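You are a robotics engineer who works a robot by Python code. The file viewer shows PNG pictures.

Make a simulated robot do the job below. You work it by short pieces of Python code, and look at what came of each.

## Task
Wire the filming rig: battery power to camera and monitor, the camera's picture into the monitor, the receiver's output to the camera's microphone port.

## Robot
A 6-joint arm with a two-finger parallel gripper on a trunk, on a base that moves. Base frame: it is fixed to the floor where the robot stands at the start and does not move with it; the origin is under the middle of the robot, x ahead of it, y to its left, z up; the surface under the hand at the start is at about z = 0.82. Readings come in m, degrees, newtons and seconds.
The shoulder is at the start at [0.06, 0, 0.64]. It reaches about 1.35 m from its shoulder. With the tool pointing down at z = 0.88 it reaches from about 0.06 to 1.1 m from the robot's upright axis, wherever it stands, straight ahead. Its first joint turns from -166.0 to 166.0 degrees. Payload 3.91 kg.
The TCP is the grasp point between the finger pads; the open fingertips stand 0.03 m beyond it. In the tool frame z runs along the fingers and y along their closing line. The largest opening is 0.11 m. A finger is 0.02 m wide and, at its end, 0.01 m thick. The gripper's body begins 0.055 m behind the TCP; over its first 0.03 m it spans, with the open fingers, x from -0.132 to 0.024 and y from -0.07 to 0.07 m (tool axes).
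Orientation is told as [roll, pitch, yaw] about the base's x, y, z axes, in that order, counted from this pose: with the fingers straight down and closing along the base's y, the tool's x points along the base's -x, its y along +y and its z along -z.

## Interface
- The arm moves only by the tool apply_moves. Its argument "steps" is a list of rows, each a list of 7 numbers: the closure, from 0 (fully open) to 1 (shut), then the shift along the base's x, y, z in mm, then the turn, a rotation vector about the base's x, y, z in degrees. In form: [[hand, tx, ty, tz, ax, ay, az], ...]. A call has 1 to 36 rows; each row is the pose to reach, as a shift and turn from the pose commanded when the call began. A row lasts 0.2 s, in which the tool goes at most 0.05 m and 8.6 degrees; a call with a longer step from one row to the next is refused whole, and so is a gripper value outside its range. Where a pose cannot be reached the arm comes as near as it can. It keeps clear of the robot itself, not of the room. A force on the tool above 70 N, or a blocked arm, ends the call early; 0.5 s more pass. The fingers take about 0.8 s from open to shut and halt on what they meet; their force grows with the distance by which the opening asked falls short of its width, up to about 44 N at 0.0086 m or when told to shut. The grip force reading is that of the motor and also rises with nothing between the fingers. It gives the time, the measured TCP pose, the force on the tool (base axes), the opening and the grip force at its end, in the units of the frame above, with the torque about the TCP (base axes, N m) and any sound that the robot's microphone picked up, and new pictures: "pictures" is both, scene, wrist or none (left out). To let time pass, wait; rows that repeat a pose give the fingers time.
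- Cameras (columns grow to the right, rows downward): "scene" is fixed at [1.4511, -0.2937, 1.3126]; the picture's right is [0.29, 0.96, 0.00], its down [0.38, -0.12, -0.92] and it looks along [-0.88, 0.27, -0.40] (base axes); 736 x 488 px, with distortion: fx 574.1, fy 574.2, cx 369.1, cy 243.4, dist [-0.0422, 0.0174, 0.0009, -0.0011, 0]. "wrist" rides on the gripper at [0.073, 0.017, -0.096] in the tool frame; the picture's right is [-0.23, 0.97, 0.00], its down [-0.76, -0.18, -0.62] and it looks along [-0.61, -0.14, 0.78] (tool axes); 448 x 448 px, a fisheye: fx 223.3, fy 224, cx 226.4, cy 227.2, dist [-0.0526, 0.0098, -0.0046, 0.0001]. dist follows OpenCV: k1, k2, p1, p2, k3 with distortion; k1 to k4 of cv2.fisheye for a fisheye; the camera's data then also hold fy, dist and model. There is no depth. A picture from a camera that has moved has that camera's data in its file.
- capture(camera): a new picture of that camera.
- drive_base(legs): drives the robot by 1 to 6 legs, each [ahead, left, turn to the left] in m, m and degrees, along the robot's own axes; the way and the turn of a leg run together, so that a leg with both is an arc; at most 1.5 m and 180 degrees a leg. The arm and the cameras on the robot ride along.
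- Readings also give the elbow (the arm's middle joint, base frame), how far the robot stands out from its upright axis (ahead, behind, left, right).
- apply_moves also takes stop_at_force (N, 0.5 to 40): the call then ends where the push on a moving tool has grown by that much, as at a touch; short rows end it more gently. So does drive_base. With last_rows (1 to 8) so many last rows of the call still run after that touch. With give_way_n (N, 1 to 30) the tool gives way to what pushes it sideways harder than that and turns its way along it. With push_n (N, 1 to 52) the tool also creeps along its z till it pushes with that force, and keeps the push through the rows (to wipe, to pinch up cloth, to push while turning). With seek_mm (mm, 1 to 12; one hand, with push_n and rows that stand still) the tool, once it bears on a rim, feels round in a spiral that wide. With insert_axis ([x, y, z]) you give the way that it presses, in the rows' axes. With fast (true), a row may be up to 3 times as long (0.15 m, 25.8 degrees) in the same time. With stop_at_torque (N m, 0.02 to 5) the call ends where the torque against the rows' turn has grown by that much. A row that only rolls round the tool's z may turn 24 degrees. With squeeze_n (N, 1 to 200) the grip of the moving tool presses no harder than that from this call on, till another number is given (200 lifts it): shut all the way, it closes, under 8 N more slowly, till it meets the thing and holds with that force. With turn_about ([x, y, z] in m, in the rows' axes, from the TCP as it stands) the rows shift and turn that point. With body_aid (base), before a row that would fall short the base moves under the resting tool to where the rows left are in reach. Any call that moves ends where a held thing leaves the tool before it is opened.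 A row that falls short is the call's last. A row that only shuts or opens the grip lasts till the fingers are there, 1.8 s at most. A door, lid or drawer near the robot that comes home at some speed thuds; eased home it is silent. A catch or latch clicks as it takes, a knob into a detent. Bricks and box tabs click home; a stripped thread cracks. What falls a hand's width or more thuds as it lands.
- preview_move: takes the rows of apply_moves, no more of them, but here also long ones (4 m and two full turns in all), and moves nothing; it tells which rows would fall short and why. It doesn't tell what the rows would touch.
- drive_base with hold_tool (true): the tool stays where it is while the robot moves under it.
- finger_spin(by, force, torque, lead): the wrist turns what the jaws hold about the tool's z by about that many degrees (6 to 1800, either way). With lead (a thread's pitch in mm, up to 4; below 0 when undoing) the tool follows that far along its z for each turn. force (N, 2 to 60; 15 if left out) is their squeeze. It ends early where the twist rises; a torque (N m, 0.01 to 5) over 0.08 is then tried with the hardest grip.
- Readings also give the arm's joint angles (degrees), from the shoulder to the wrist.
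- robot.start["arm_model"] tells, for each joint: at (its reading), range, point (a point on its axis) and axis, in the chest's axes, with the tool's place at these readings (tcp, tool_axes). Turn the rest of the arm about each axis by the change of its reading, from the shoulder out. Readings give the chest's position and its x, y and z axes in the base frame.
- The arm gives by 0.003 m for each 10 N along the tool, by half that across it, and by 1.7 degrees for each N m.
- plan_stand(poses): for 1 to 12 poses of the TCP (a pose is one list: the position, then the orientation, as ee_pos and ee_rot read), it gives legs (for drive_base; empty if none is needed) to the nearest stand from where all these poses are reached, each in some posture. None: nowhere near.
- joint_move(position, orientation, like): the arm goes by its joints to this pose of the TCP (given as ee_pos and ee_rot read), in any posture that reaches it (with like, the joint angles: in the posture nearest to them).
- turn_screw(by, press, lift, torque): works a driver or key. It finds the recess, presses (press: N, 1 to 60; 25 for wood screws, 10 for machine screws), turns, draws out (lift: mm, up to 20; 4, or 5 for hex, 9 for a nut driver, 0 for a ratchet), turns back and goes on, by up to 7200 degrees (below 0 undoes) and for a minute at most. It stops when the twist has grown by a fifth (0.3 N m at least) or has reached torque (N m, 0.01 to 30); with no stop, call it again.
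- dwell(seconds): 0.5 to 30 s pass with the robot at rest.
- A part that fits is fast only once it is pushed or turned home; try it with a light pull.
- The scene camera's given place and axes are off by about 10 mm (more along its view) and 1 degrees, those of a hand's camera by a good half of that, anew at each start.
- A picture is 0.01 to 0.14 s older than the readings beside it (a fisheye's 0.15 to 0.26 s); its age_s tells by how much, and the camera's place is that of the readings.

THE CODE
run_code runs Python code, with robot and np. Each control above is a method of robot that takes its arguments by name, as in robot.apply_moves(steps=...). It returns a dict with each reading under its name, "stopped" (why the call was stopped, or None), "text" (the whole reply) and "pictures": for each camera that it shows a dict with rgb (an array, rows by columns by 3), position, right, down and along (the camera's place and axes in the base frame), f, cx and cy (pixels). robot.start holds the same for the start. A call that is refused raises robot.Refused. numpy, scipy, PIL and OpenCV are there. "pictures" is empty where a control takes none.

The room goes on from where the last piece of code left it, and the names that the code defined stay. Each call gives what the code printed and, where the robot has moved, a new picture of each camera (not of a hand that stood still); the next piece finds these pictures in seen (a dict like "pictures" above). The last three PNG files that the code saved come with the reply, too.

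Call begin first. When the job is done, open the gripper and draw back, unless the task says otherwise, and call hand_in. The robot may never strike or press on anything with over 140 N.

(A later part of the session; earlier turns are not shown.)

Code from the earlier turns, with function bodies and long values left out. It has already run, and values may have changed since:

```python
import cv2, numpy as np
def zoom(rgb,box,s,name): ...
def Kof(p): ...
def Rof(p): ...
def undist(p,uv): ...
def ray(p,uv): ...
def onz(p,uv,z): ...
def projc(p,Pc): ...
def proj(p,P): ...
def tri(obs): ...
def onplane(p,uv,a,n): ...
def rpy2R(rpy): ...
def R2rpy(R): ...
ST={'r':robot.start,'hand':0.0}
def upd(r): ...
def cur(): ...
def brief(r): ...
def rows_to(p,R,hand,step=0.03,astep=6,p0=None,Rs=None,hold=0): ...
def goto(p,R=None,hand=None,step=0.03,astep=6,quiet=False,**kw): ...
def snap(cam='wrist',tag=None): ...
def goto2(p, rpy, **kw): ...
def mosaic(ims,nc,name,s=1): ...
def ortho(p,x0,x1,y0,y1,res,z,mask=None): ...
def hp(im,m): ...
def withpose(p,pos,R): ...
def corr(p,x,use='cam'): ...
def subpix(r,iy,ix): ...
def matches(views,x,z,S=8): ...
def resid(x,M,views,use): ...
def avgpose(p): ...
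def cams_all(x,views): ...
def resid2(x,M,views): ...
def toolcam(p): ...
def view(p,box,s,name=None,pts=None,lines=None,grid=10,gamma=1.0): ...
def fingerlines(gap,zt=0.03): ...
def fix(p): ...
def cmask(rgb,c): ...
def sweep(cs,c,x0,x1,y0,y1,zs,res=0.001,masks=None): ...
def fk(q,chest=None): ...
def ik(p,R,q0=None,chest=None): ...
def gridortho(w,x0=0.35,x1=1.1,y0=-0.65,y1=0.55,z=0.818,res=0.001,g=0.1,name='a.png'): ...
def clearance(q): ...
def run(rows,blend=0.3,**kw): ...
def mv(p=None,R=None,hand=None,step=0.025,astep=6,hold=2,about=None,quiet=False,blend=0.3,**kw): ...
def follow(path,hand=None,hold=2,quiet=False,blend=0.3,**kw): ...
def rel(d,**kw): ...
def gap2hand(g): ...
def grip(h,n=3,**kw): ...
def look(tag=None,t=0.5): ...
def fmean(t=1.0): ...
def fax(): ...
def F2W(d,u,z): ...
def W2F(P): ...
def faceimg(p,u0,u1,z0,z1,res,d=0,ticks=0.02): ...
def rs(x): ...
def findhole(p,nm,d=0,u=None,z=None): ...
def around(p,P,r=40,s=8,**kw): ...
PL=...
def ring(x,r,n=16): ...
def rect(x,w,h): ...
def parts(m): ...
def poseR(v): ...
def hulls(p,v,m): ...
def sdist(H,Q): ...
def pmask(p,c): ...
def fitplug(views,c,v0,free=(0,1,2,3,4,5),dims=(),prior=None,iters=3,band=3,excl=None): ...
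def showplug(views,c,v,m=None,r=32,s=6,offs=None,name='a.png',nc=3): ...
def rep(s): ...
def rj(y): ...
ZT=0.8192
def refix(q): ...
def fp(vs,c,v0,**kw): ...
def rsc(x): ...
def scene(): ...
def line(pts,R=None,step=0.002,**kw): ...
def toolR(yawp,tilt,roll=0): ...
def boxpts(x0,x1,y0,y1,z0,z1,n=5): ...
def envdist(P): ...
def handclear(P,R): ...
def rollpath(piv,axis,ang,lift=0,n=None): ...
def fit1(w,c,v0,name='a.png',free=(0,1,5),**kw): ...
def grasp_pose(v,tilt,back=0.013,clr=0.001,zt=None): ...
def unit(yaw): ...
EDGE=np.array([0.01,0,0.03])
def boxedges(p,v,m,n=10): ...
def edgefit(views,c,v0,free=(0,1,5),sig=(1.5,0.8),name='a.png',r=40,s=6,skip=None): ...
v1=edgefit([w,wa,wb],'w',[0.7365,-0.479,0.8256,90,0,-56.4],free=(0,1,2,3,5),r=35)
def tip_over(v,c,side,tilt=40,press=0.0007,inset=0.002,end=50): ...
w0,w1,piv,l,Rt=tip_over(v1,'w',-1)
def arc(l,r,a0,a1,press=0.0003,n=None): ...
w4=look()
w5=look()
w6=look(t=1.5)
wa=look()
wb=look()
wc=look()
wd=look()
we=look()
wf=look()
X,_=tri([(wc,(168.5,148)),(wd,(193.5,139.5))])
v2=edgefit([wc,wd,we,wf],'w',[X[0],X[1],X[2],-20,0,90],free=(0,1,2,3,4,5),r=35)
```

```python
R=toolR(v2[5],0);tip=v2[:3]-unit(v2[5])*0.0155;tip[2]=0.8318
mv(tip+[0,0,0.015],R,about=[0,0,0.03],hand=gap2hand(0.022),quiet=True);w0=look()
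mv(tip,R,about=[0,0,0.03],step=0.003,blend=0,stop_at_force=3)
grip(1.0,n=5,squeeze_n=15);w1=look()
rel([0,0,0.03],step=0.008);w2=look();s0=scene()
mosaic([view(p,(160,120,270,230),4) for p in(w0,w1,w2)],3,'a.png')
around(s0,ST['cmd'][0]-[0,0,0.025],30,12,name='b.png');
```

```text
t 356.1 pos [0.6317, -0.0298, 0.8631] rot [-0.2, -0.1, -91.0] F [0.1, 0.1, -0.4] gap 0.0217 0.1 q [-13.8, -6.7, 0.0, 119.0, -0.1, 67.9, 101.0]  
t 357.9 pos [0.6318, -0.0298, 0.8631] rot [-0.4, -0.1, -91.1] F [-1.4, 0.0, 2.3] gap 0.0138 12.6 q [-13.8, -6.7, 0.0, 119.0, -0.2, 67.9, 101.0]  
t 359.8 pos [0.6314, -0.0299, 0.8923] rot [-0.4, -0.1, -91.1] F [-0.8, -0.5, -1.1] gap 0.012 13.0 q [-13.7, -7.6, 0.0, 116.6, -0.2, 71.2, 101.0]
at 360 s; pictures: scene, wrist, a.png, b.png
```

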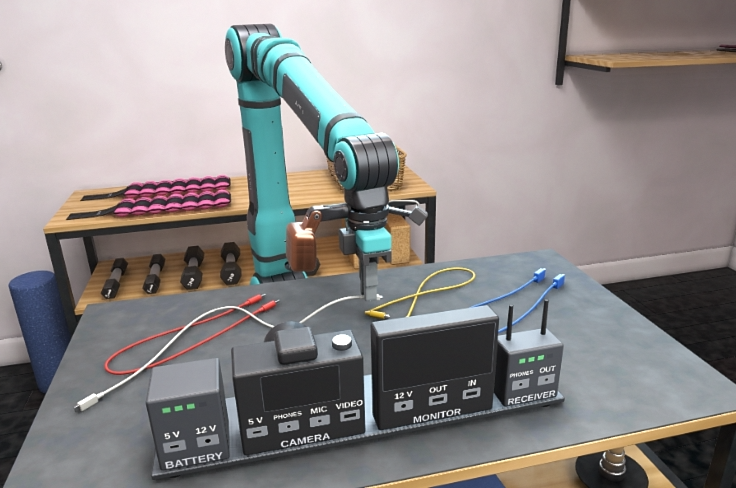

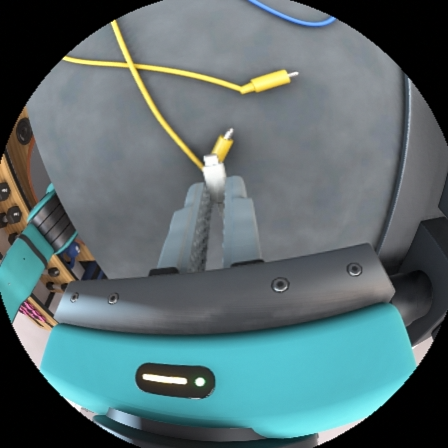

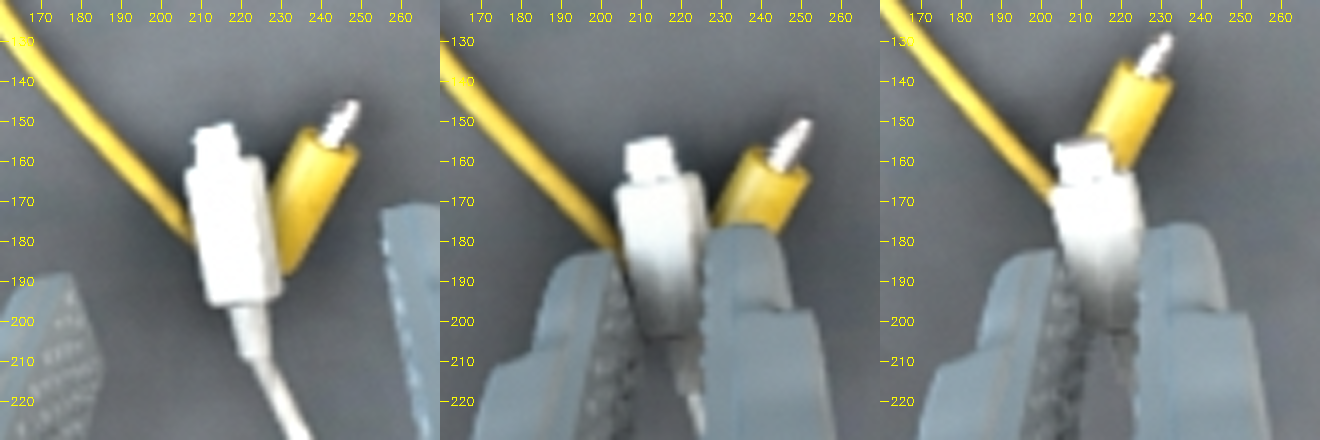

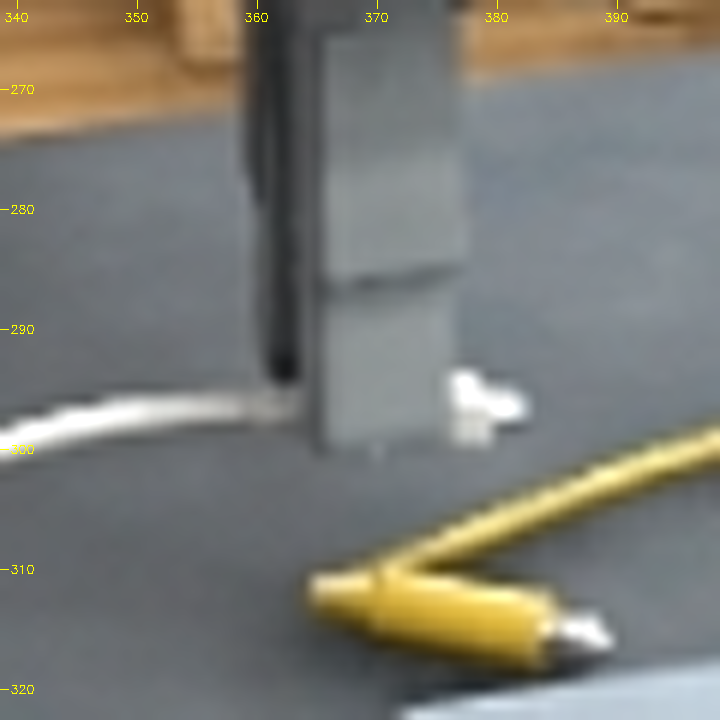

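```python
R=toolR(80,10)
mv([0.705,-0.06,0.835],R,about=[0,0,0.03],step=0.012,quiet=True)
mv([0.705,-0.06,0.818],R,about=[0,0,0.03],step=0.001,stop_at_force=2,hold=0,blend=0)
grip(gap2hand(0.018),n=4);rel([0,0,0.03],step=0.008,quiet=True);w=look(t=1.5)
v2=edgefit([w],'w',[0.708,-0.045,0.8228,0,0,80],sig=(3,1.5,0.8),r=45)
```

```text
t 365.6 pos [0.704, -0.0655, 0.8552] rot [0.1, 10.1, -99.7] F [0.3, -0.7, 1.3] gap 0.012 12.3 q [-5.5, -1.0, 0.0, 114.3, 10.9, 64.8, 97.0] STOP stopped in row 13: the force on the tool changed by as much as was asked; the commanded pose now lies on the row's line, as far along as the tool got
t 366.5 pos [0.7044, -0.0659, 0.8548] rot [0.0, 10.1, -99.7] F [0.0, 0.4, 0.4] gap 0.0183 0.0 q [-5.5, -0.9, 0.0, 114.3, 10.9, 64.8, 96.9]  
w [ 0.7113 -0.0337  0.8228  0.      0.     79.8573] -86.2
at 369 s; pictures: scene, wrist, a.png
```

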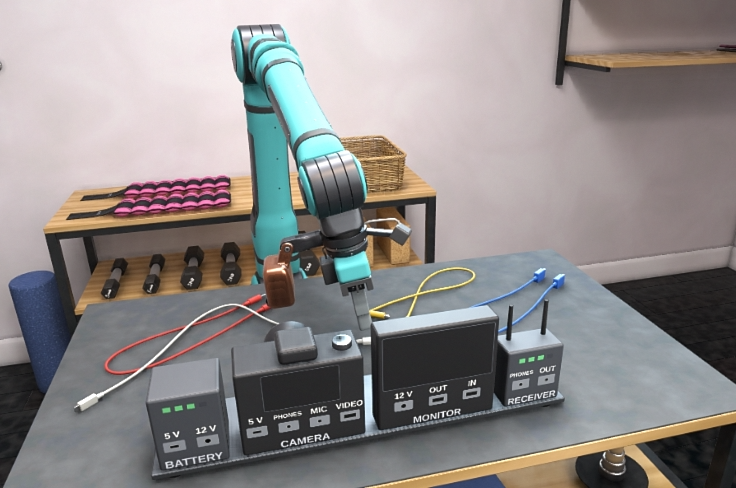

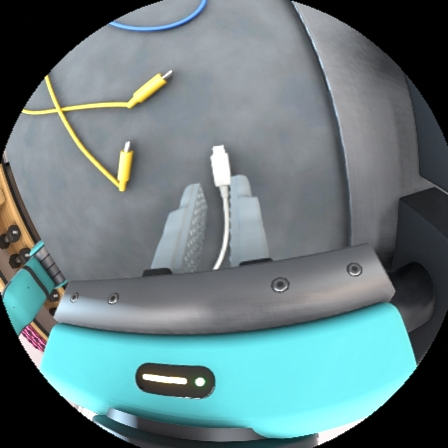

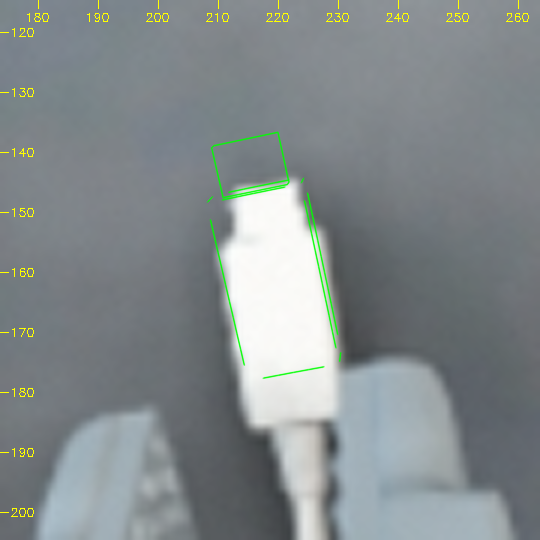

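```python
v2=fit1(w,'w',[0.7105,-0.039,0.8228,0,0,80],name=None)
rel([0,0,0.1],quiet=True);mv([0.70,-0.44,0.97],[0,0,30],hand=gap2hand(0.002),quiet=True)
lead=v1[5]-90;c=v1[:3]-unit(v1[5])*0.012
mv(c-unit(lead)*0.02+[0,0,0.04],toolR(lead,-10),about=EDGE,quiet=True);wa=look()
mv(c-unit(lead)*0.015+[0,0,0.016],toolR(lead,-48),about=EDGE,step=0.01);wb=look()
v1=edgefit([wa,wb],'w',[0.7361,-0.480,0.8252,90,0,-57],free=(0,1,5),sig=(2.5,1.5,0.8),r=35);print(handclear(*cur()))
```

```text
w [ 0.7106 -0.0403  0.8228  0.      0.     75.9116] 0.59
t 381.0 pos [0.7296, -0.4705, 0.8683] rot [0.0, -47.8, 32.6] F [0.8, -0.1, 0.4] gap 0.0001 34.3 q [39.5, 7.9, 0.0, 109.7, 54.8, 61.8, -103.3]  
w [  0.7376  -0.4801   0.8252  90.       0.     -54.9993] -152.0
0.03642209193782309
at 382 s; pictures: scene, wrist, a.png
```

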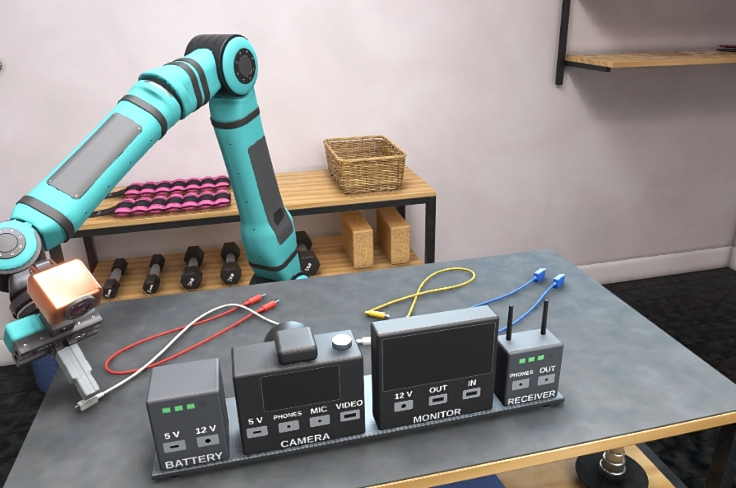

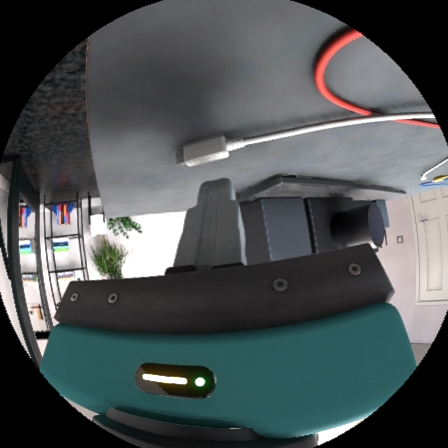

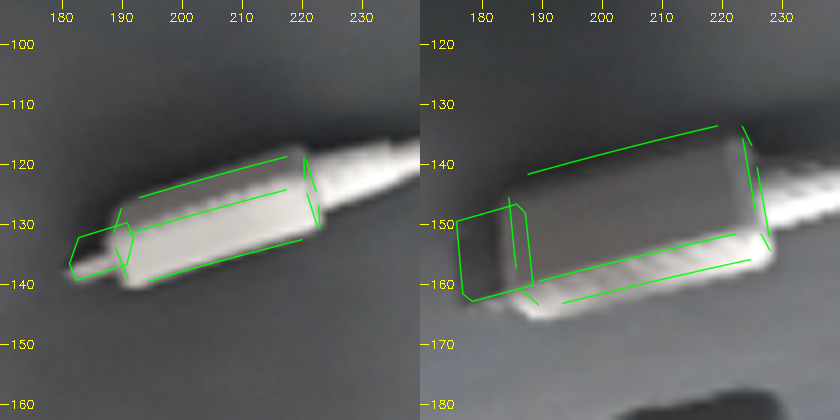

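```python
v1[2]=0.8256
w0,w1,piv,l,Rt=tip_over(v1,'w',-1,tilt=48,inset=0.002)
follow(arc(l,0.0123,-9,20,press=0.0001),blend=0);w2=look()
follow(arc(l,0.0123,20,36,press=0),blend=0);w3=look()
mosaic([view(p,(160,130,270,220),5) for p in(w0,w1,w2,w3)],2,'a.png')
```

```text
t 385.8 pos [0.7172, -0.4797, 0.8604] rot [0.4, -48.0, 34.8] F [1.1, 0.1, 0.3] gap 0.0001 33.8 q [41.0, 8.5, 0.0, 109.8, 54.3, 64.4, -105.9] STOP stopped in row 10: the force on the tool changed by as much as was asked; the commanded pose now lies on the row's line, as far along as the tool got
edge height 0.0140498414390261 lead -0.002290225358874969 [-0.6  0.3  0.5]
t 388.3 pos [0.7109, -0.4838, 0.8601] rot [0.4, -48.0, 34.8] F [0.4, 0.1, 0.6] gap 0.0001 33.8 q [41.6, 8.5, 0.0, 109.9, 54.2, 64.7, -106.4]  
t 390.1 pos [0.7109, -0.4854, 0.8589] rot [0.4, -48.0, 34.8] F [-0.5, -0.2, 0.5] gap 0.0001 33.9 q [41.8, 8.5, 0.0, 110.0, 54.2, 64.8, -106.6]
at 391 s; pictures: scene, wrist, a.png
```

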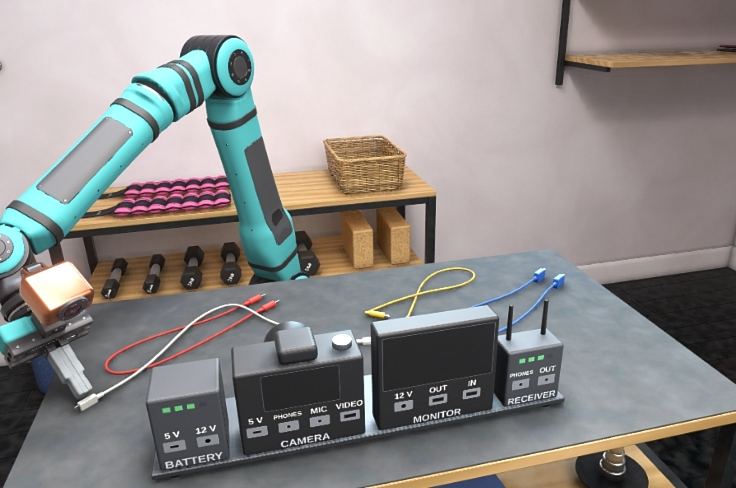

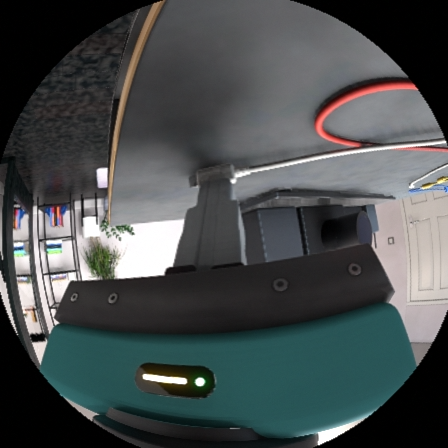

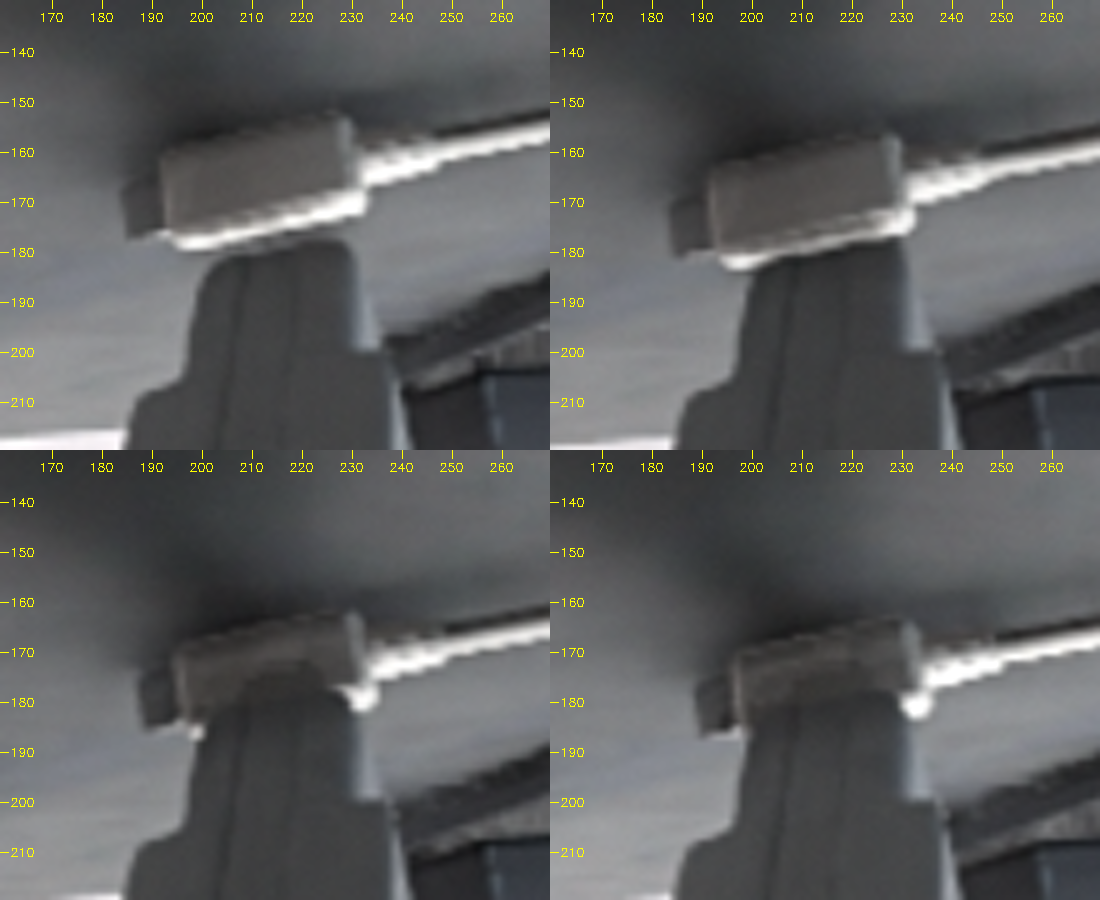

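```python
def press_top(v,c,side,tilt=48,inset=0.0028,f=2.5):
    m=PL[c];lead=v[5]+90*side;l=unit(lead);cc=v[:3]-unit(v[5])*m['L']/2;cc[2]=ZT
    Rt=toolR(lead,-tilt);piv=cc+l*m['H']/2;a=piv-l*inset+[0,0,m['W']]
    mv(a+[0,0,0.005],Rt,about=EDGE,step=0.004,quiet=True,hand=1.0,hold=3,blend=0.5)
    mv(a+[0,0,0.003],Rt,about=EDGE,step=0.002,quiet=True,blend=0.4);F0=fmean(1.0)
    for i in range(14):
        rel([0,0,-0.0004],quiet=True,blend=0);F=fmean(0.8)-F0
        if F[2]>f: break
    w1=fix(snap());P,R=w1['tcp'];e=P+R@EDGE;print(i,'edge height',e[2]-ZT,'lead',(e-piv)@l,F)
    return w1,l
rel([0,0,0.008],step=0.003,quiet=True)
w1,l=press_top(v1,'w',-1)
follow(arc(l,0.0123,-12,15,press=0.0001),blend=0);w2=look()
follow(arc(l,0.0123,15,32,press=0),blend=0);w3=look()
mosaic([view(p,(160,130,270,220),5) for p in(w1,w2,w3)],2,'a.png')
```

```text
5 edge height 0.012920911658914846 lead -0.0018756123019882918 [1.1 0.6 2.8]
t 405.7 pos [0.7121, -0.4839, 0.8598] rot [-0.4, -47.7, 35.3] F [0.6, 0.1, -0.6] gap 0.0001 33.9 q [41.5, 8.4, 0.0, 110.0, 54.3, 64.3, -106.7]  
t 407.5 pos [0.7091, -0.485, 0.858] rot [-0.4, -47.7, 35.3] F [0.5, -0.3, -1.7] gap 0.0001 34.1 q [41.8, 8.4, 0.0, 110.2, 54.3, 64.4, -107.0]
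at 408 s; pictures: scene, wrist, a.png
```

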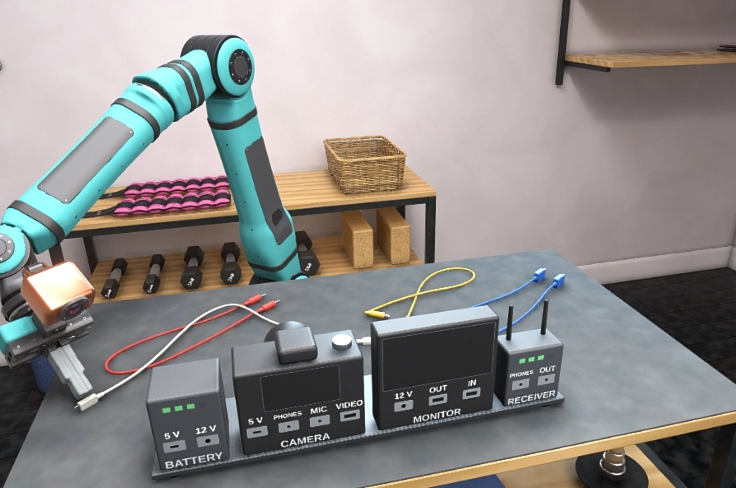

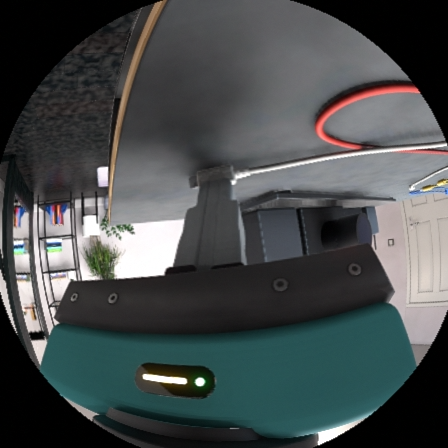

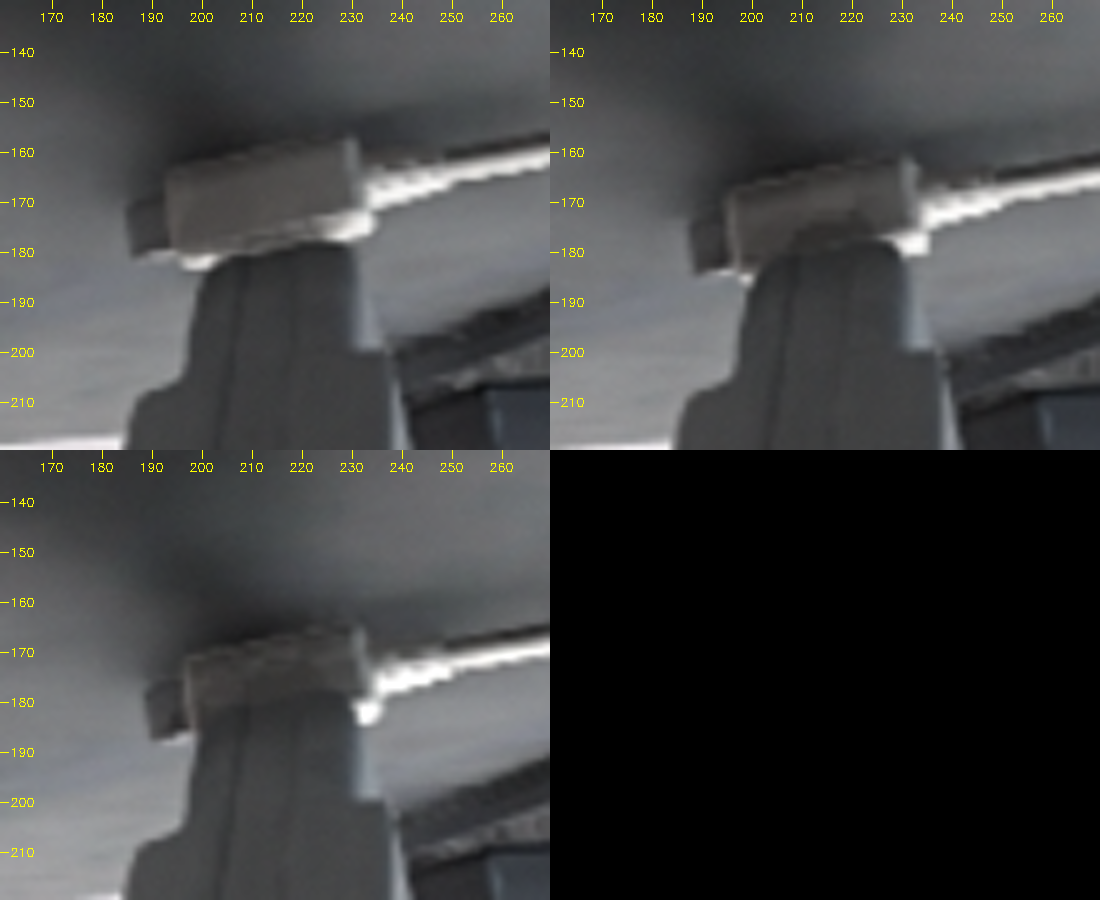

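```python
rel([0,0,0.008],step=0.003,quiet=True)
w1,l=press_top(v1,'w',-1,tilt=45,inset=0.005,f=3.0)
W_=[w1]
for a0,a1 in[(-18,0),(0,15),(15,28)]:
    follow(arc(l,0.0127,a0,a1,press=0.0001),blend=0,quiet=True);W_.append(look());print(ST['r']['force'],W_[-1]['tcp'][0])
mosaic([view(p,(160,130,270,220),5) for p in W_],2,'a.png')
```

```text
3 edge height 0.013379615701701986 lead -0.004839188735429558 [0.6 1.  4. ]
[0.4, -0.6, 2.8] [ 0.7164 -0.4796  0.8614]
[-0.8, -0.5, 2.7] [ 0.7139 -0.4819  0.8618]
[-0.8, -1.2, 5.5] [ 0.7108 -0.4836  0.8603]
at 424 s; pictures: scene, wrist, a.png
```

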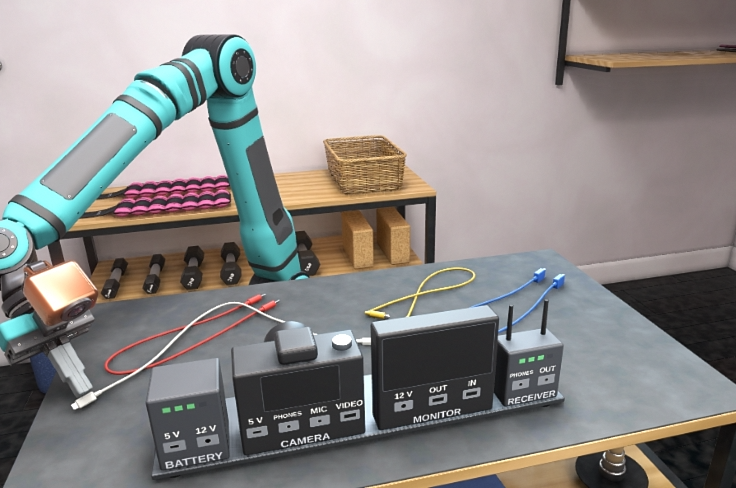

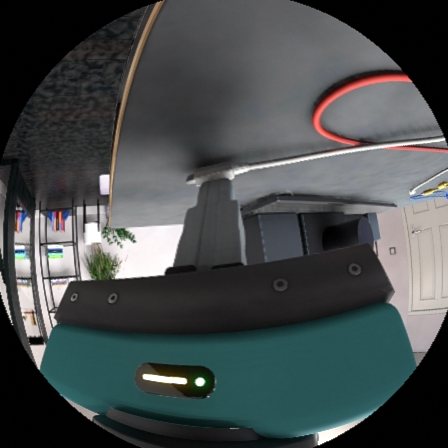

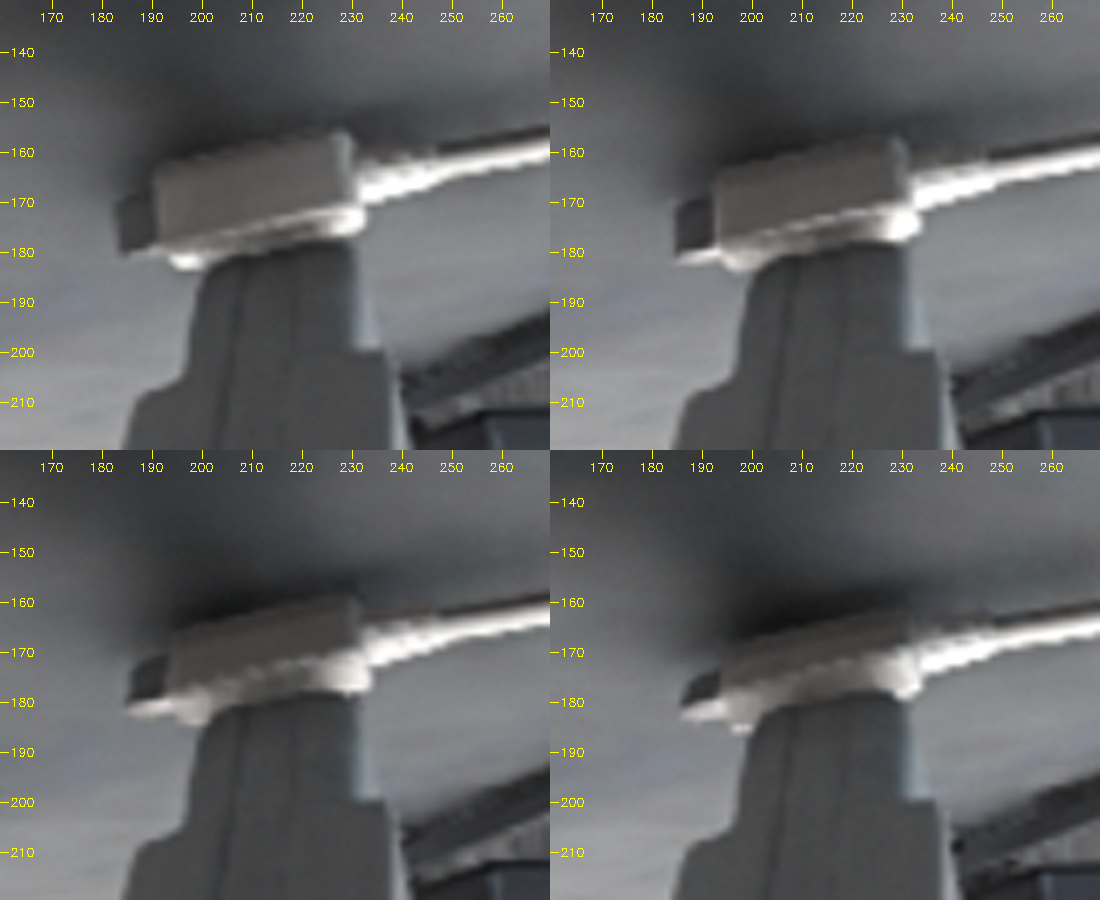

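```python
rel(l*0.002+[0,0,0.0002],step=0.0007,blend=0,quiet=True);W_=[look()];print(ST['r']['force'])
rel(l*0.001+[0,0,0.0012],step=0.0005,blend=0,quiet=True);W_.append(look());print(ST['r']['force'])
rel([0,0,0.002],step=0.001,blend=0,quiet=True);W_.append(look());print(ST['r']['force'])
rel([0,0,0.01],step=0.003,blend=0,quiet=True);W_.append(look(t=1.0));print(ST['r']['force'])
mosaic([view(p,(160,130,270,220),5) for p in W_],2,'a.png')
```

```text
[-0.5, -1.5, 2.1]
[0.2, -0.4, -0.3]
[-1.3, 0.5, 1.1]
[0.0, 0.4, 0.4]
at 431 s; pictures: scene, wrist, a.png
```

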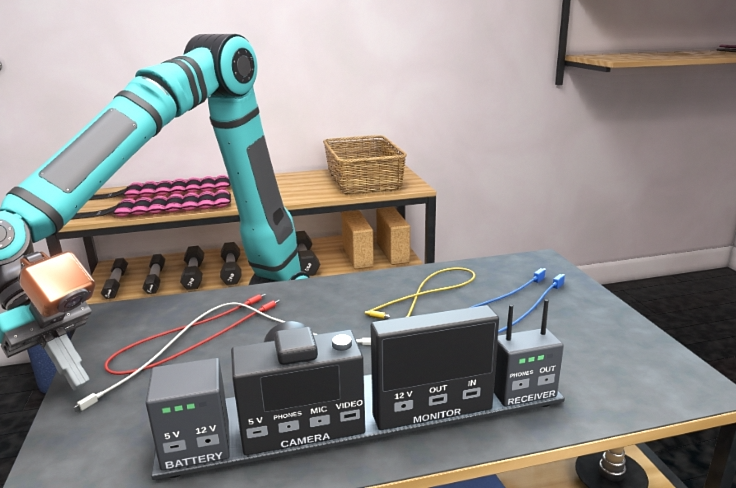

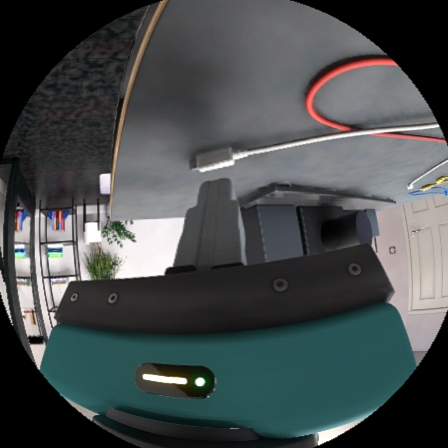

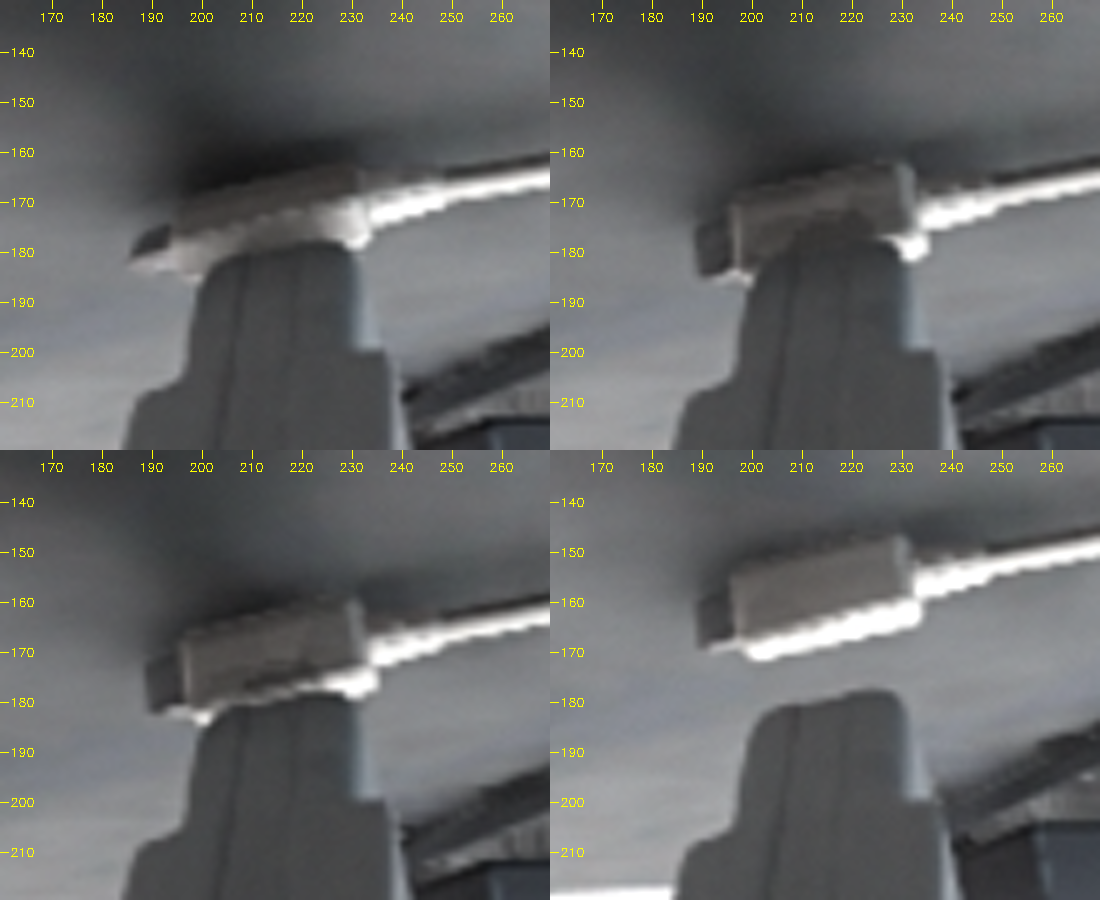

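```python
rel([0,0,0.02],quiet=True)
Rg=toolR(v1[5],0);c=v1[:3]-unit(v1[5])*0.013;l=unit(v1[5]+90)
mv(c-l*0.022+[0,0,0.03],Rg,about=[0,0,0.03],hand=gap2hand(0.001));w=look()
v1=edgefit([w],'w',v1,free=(0,1,5),r=35,name='b.png')
c=v1[:3]-unit(v1[5])*0.013;l=unit(v1[5]+90);c[2]=ZT;Rg=toolR(v1[5],0)
mv(c-l*0.02+[0,0,0.0085],Rg,about=[0,0,0.03],step=0.005);W_=[look()]
P0=ST['cmd'][0].copy()
line([P0+l*0.005,P0+l*0.011+[0,0,0.002]],step=0.0012,blend=0,quiet=True);W_.append(look())
line([P0+l*0.016+[0,0,0.004]],step=0.0012,blend=0,quiet=True);W_.append(look())
line([P0+l*0.008+[0,0,0.025]],step=0.006,quiet=True);W_.append(look())
mosaic([view(p,(150,120,270,230),4) for p in W_],2,'a.png')
```

```text
t 436.0 pos [0.711, -0.4825, 0.8847] rot [-0.2, 0.0, 124.8] F [-0.1, -0.4, 0.1] gap 0.0001 34.6 q [28.8, 9.3, 0.0, 98.6, 0.2, 71.9, -157.5]  
w [  0.7365  -0.4817   0.8256  90.       0.     -57.8068] -89.1
t 438.3 pos [0.7146, -0.481, 0.858] rot [0.3, 0.0, 122.3] F [0.4, 1.0, 0.5] gap 0.0001 34.0 q [28.4, 10.1, 0.0, 100.5, -0.2, 69.3, -154.3]
at 446 s; pictures: scene, wrist, b.png, a.png
```

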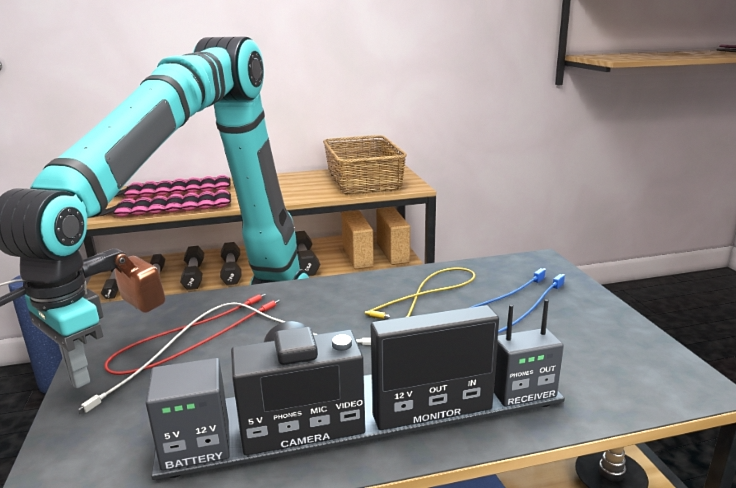

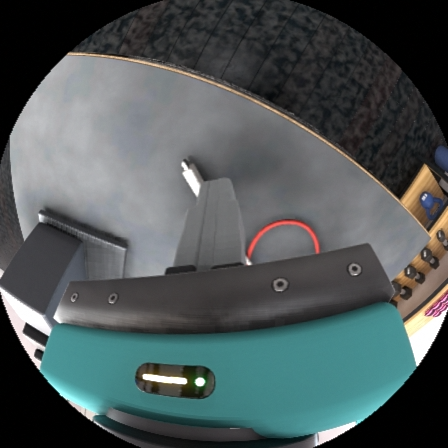

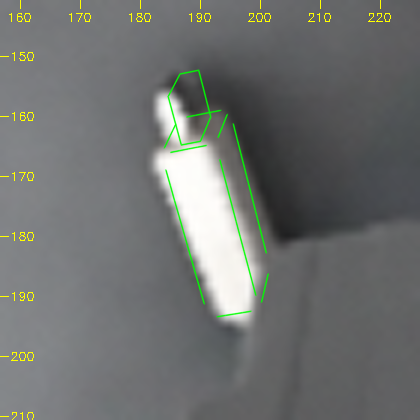

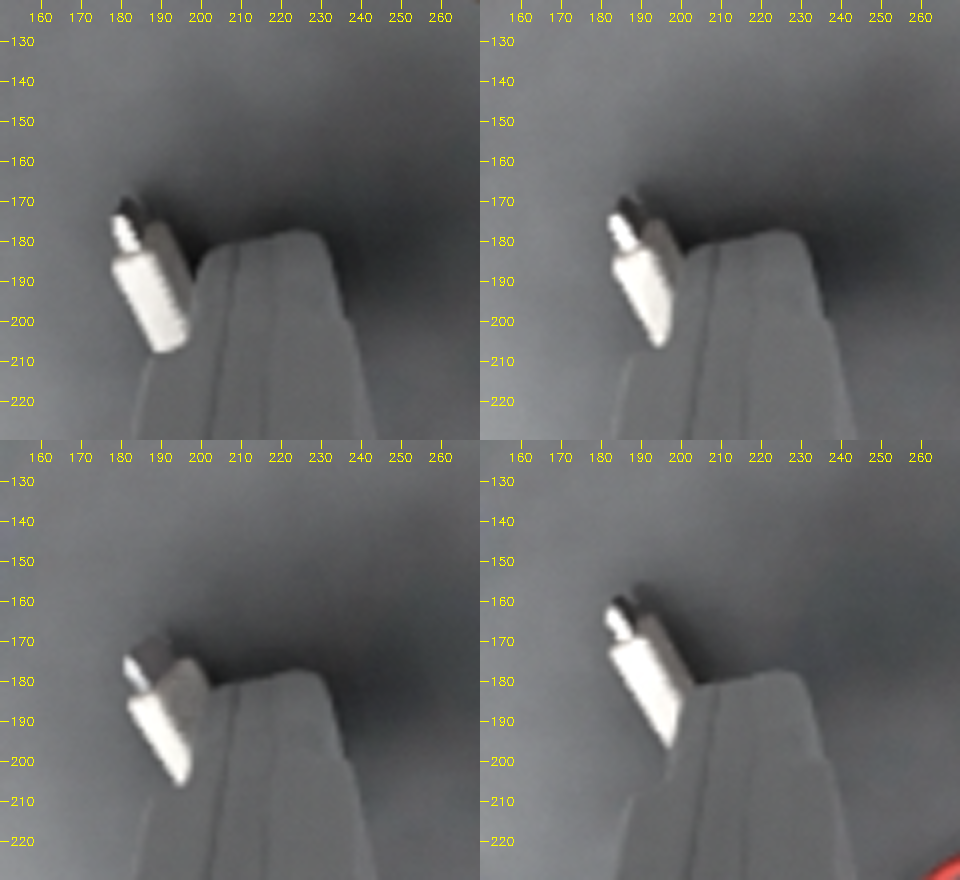

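```python
def hover(v,c,tilt=15,h=0.025,gap=0.03,back=0.014):
    P,R=grasp_pose(v,tilt,back=back);mv(P+[0,0,h],R,hand=gap2hand(gap),quiet=True,hold=3,blend=0.5);return look()
def descend_grip(v,c,tilt=15,back=0.014,gap=None,squeeze=40):
    gap=gap or PL[c]['W']+0.008
    P,R=grasp_pose(v,tilt,back=back,clr=0)
    mv(P+[0,0,0.016],R,hand=gap2hand(gap),quiet=True,step=0.01,blend=0);mv(P+[0,0,0.0025],R,quiet=True,step=0.005,blend=0)
    F0=fmean(1.0)
    for i in range(10):
        rel([0,0,-0.0005],quiet=True,blend=0);F=fmean(0.8)-F0
        if F[2]>1.5: break
    rel([0,0,F[2]/3300+0.0002 if F[2]>1.5 else 0],quiet=True,blend=0)
    w0=look(t=0.5);print('touch after',i,F,'cmd above nominal',ST['cmd'][0][2]-P[2])
    grip(1.0,n=6,squeeze_n=squeeze);w1=look();return w0,w1
rel([0,0,0.1],quiet=True);mv([0.68,-0.2,1.0],[0,0,0],quiet=True);mv([0.70,-0.08,0.96],toolR(v2[5],10),quiet=True)
w=hover(v2,'w');v2=fit1(w,'w',v2);print(handclear(*grasp_pose(v2,15)))
```

```text
w [ 0.7124 -0.0417  0.8228  0.      0.     68.1396] 0.46
0.051268952686960745
at 460 s; pictures: scene, wrist, a.png
```

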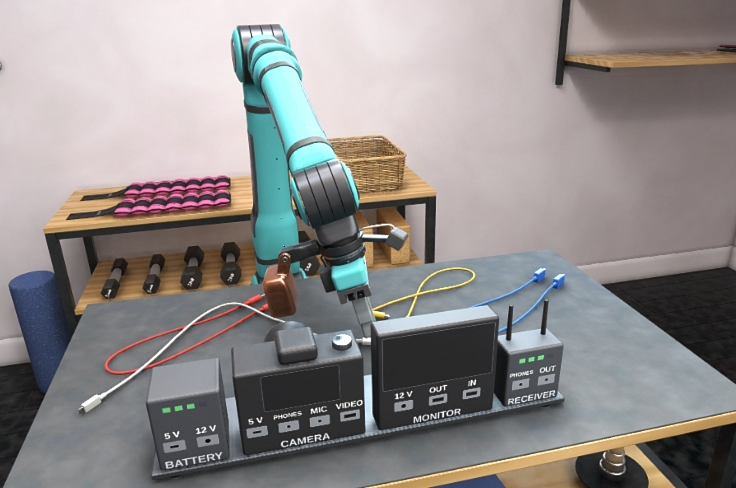

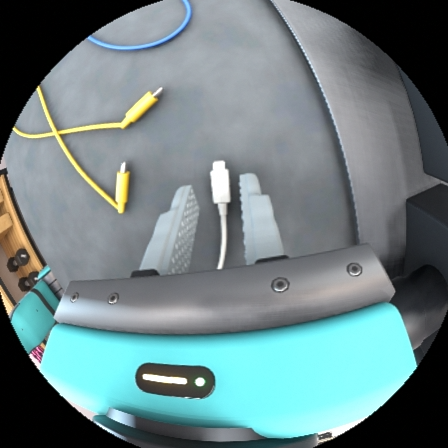

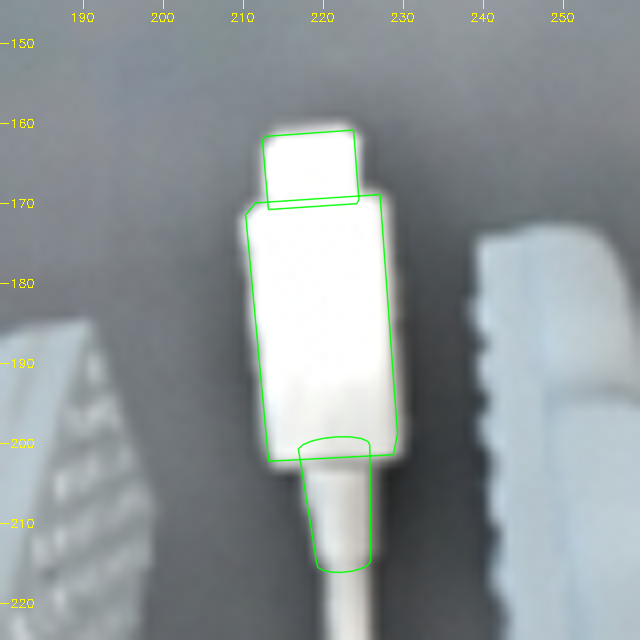

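```python
w0,w1=descend_grip(v2,'w')
GR=dict(cmd=ST['cmd'],tcp=w1['tcp'])
rel([0,0,0.02],step=0.006,blend=0);w2=look()
mosaic([view(p,(170,135,260,225),6) for p in(w0,w1,w2)],3,'a.png')
```

```text
touch after 2 [ 0.6 -0.7  1.7] cmd above nominal 0.0017151515151516694
t 469.9 pos [0.702, -0.0619, 0.8531] rot [-0.3, 14.9, -111.7] F [0.8, -0.1, -0.1] gap 0.0116 44.7 q [-4.3, -2.0, 0.0, 116.1, 15.9, 61.2, 105.0]  
t 471.9 pos [0.7041, -0.0622, 0.8748] rot [-0.3, 14.9, -111.7] F [-0.8, 0.7, 0.1] gap 0.0116 44.3 q [-4.3, -2.7, 0.0, 114.4, 15.6, 63.4, 105.7]
at 472 s; pictures: scene, wrist, a.png
```

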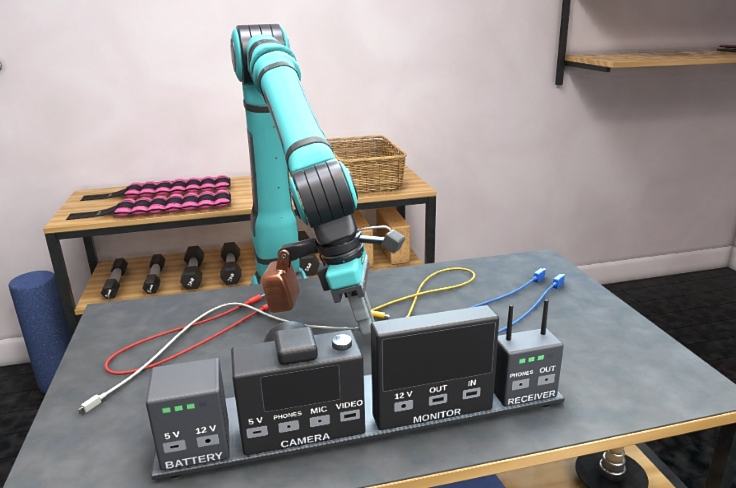

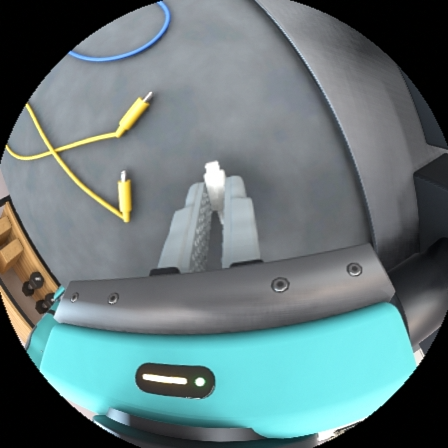

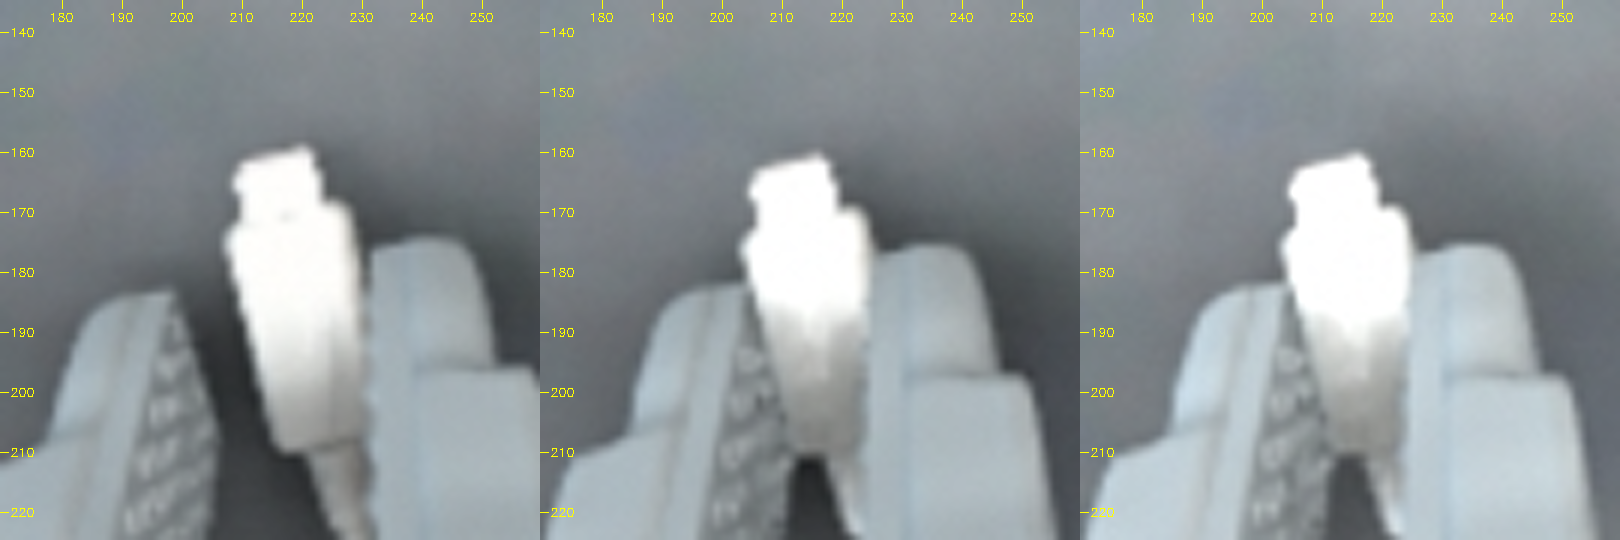

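```python
def inhand(w1,c,v,name='b.png'):
    """plug frame in the tool frame, from the picture taken while it still lay on the table"""
    P,R=w1['tcp'];m=PL[c]
    yaw=np.degrees(np.arctan2(R[1,0],R[0,0]));v=np.array(v,float);v[5]=yaw;v[2]=ZT+m['H']/2
    fr=P+R@[0.012,0,0.03];v[:2]=fr[:2]
    ex=lambda k,p,Q:Q[:,1]>180-0.18*(Q[:,0]-214)-4
    vv,_,e,_=fitplug([w1],c,v,free=(0,1),excl=ex)
    o=R.T@(vv[:3]-P);A=R.T@poseR(vv);print('front centre in tool',o,'axis',A[:,0],e)
    showplug([w1],c,vv,name=name,r=35,s=8);return o,A
HO,HA=inhand(w1,'w',v2)
rel([0,0,0.05],quiet=True)
mv([0.66,-0.2,1.05],toolR(70,5),step=0.015,quiet=True)
ims=[]
def shot(box=(40,180,400,440),s=2): 
    upd(robot.dwell(seconds=0.7));return view(scene(),box,s,grid=0)
ims.append(shot())
for yw in(130,190,250):
    mv(None,toolR(yw,5),quiet=True,astep=5);ims.append(shot())
brief(ST['r']);mosaic(ims,2,'a.png')
```

```text
front centre in tool [ 0.0135 -0.0002  0.0341] axis [0.9663 0.0014 0.2573] 0.4634905263982369
t 489.3 pos [0.658, -0.2008, 1.0504] rot [0.3, 4.9, 69.8] F [-0.3, -0.6, -0.3] gap 0.0116 43.8 q [3.5, -6.3, 0.0, 98.7, -4.7, 88.8, -77.0]
at 489 s; pictures: scene, wrist, b.png, a.png
```

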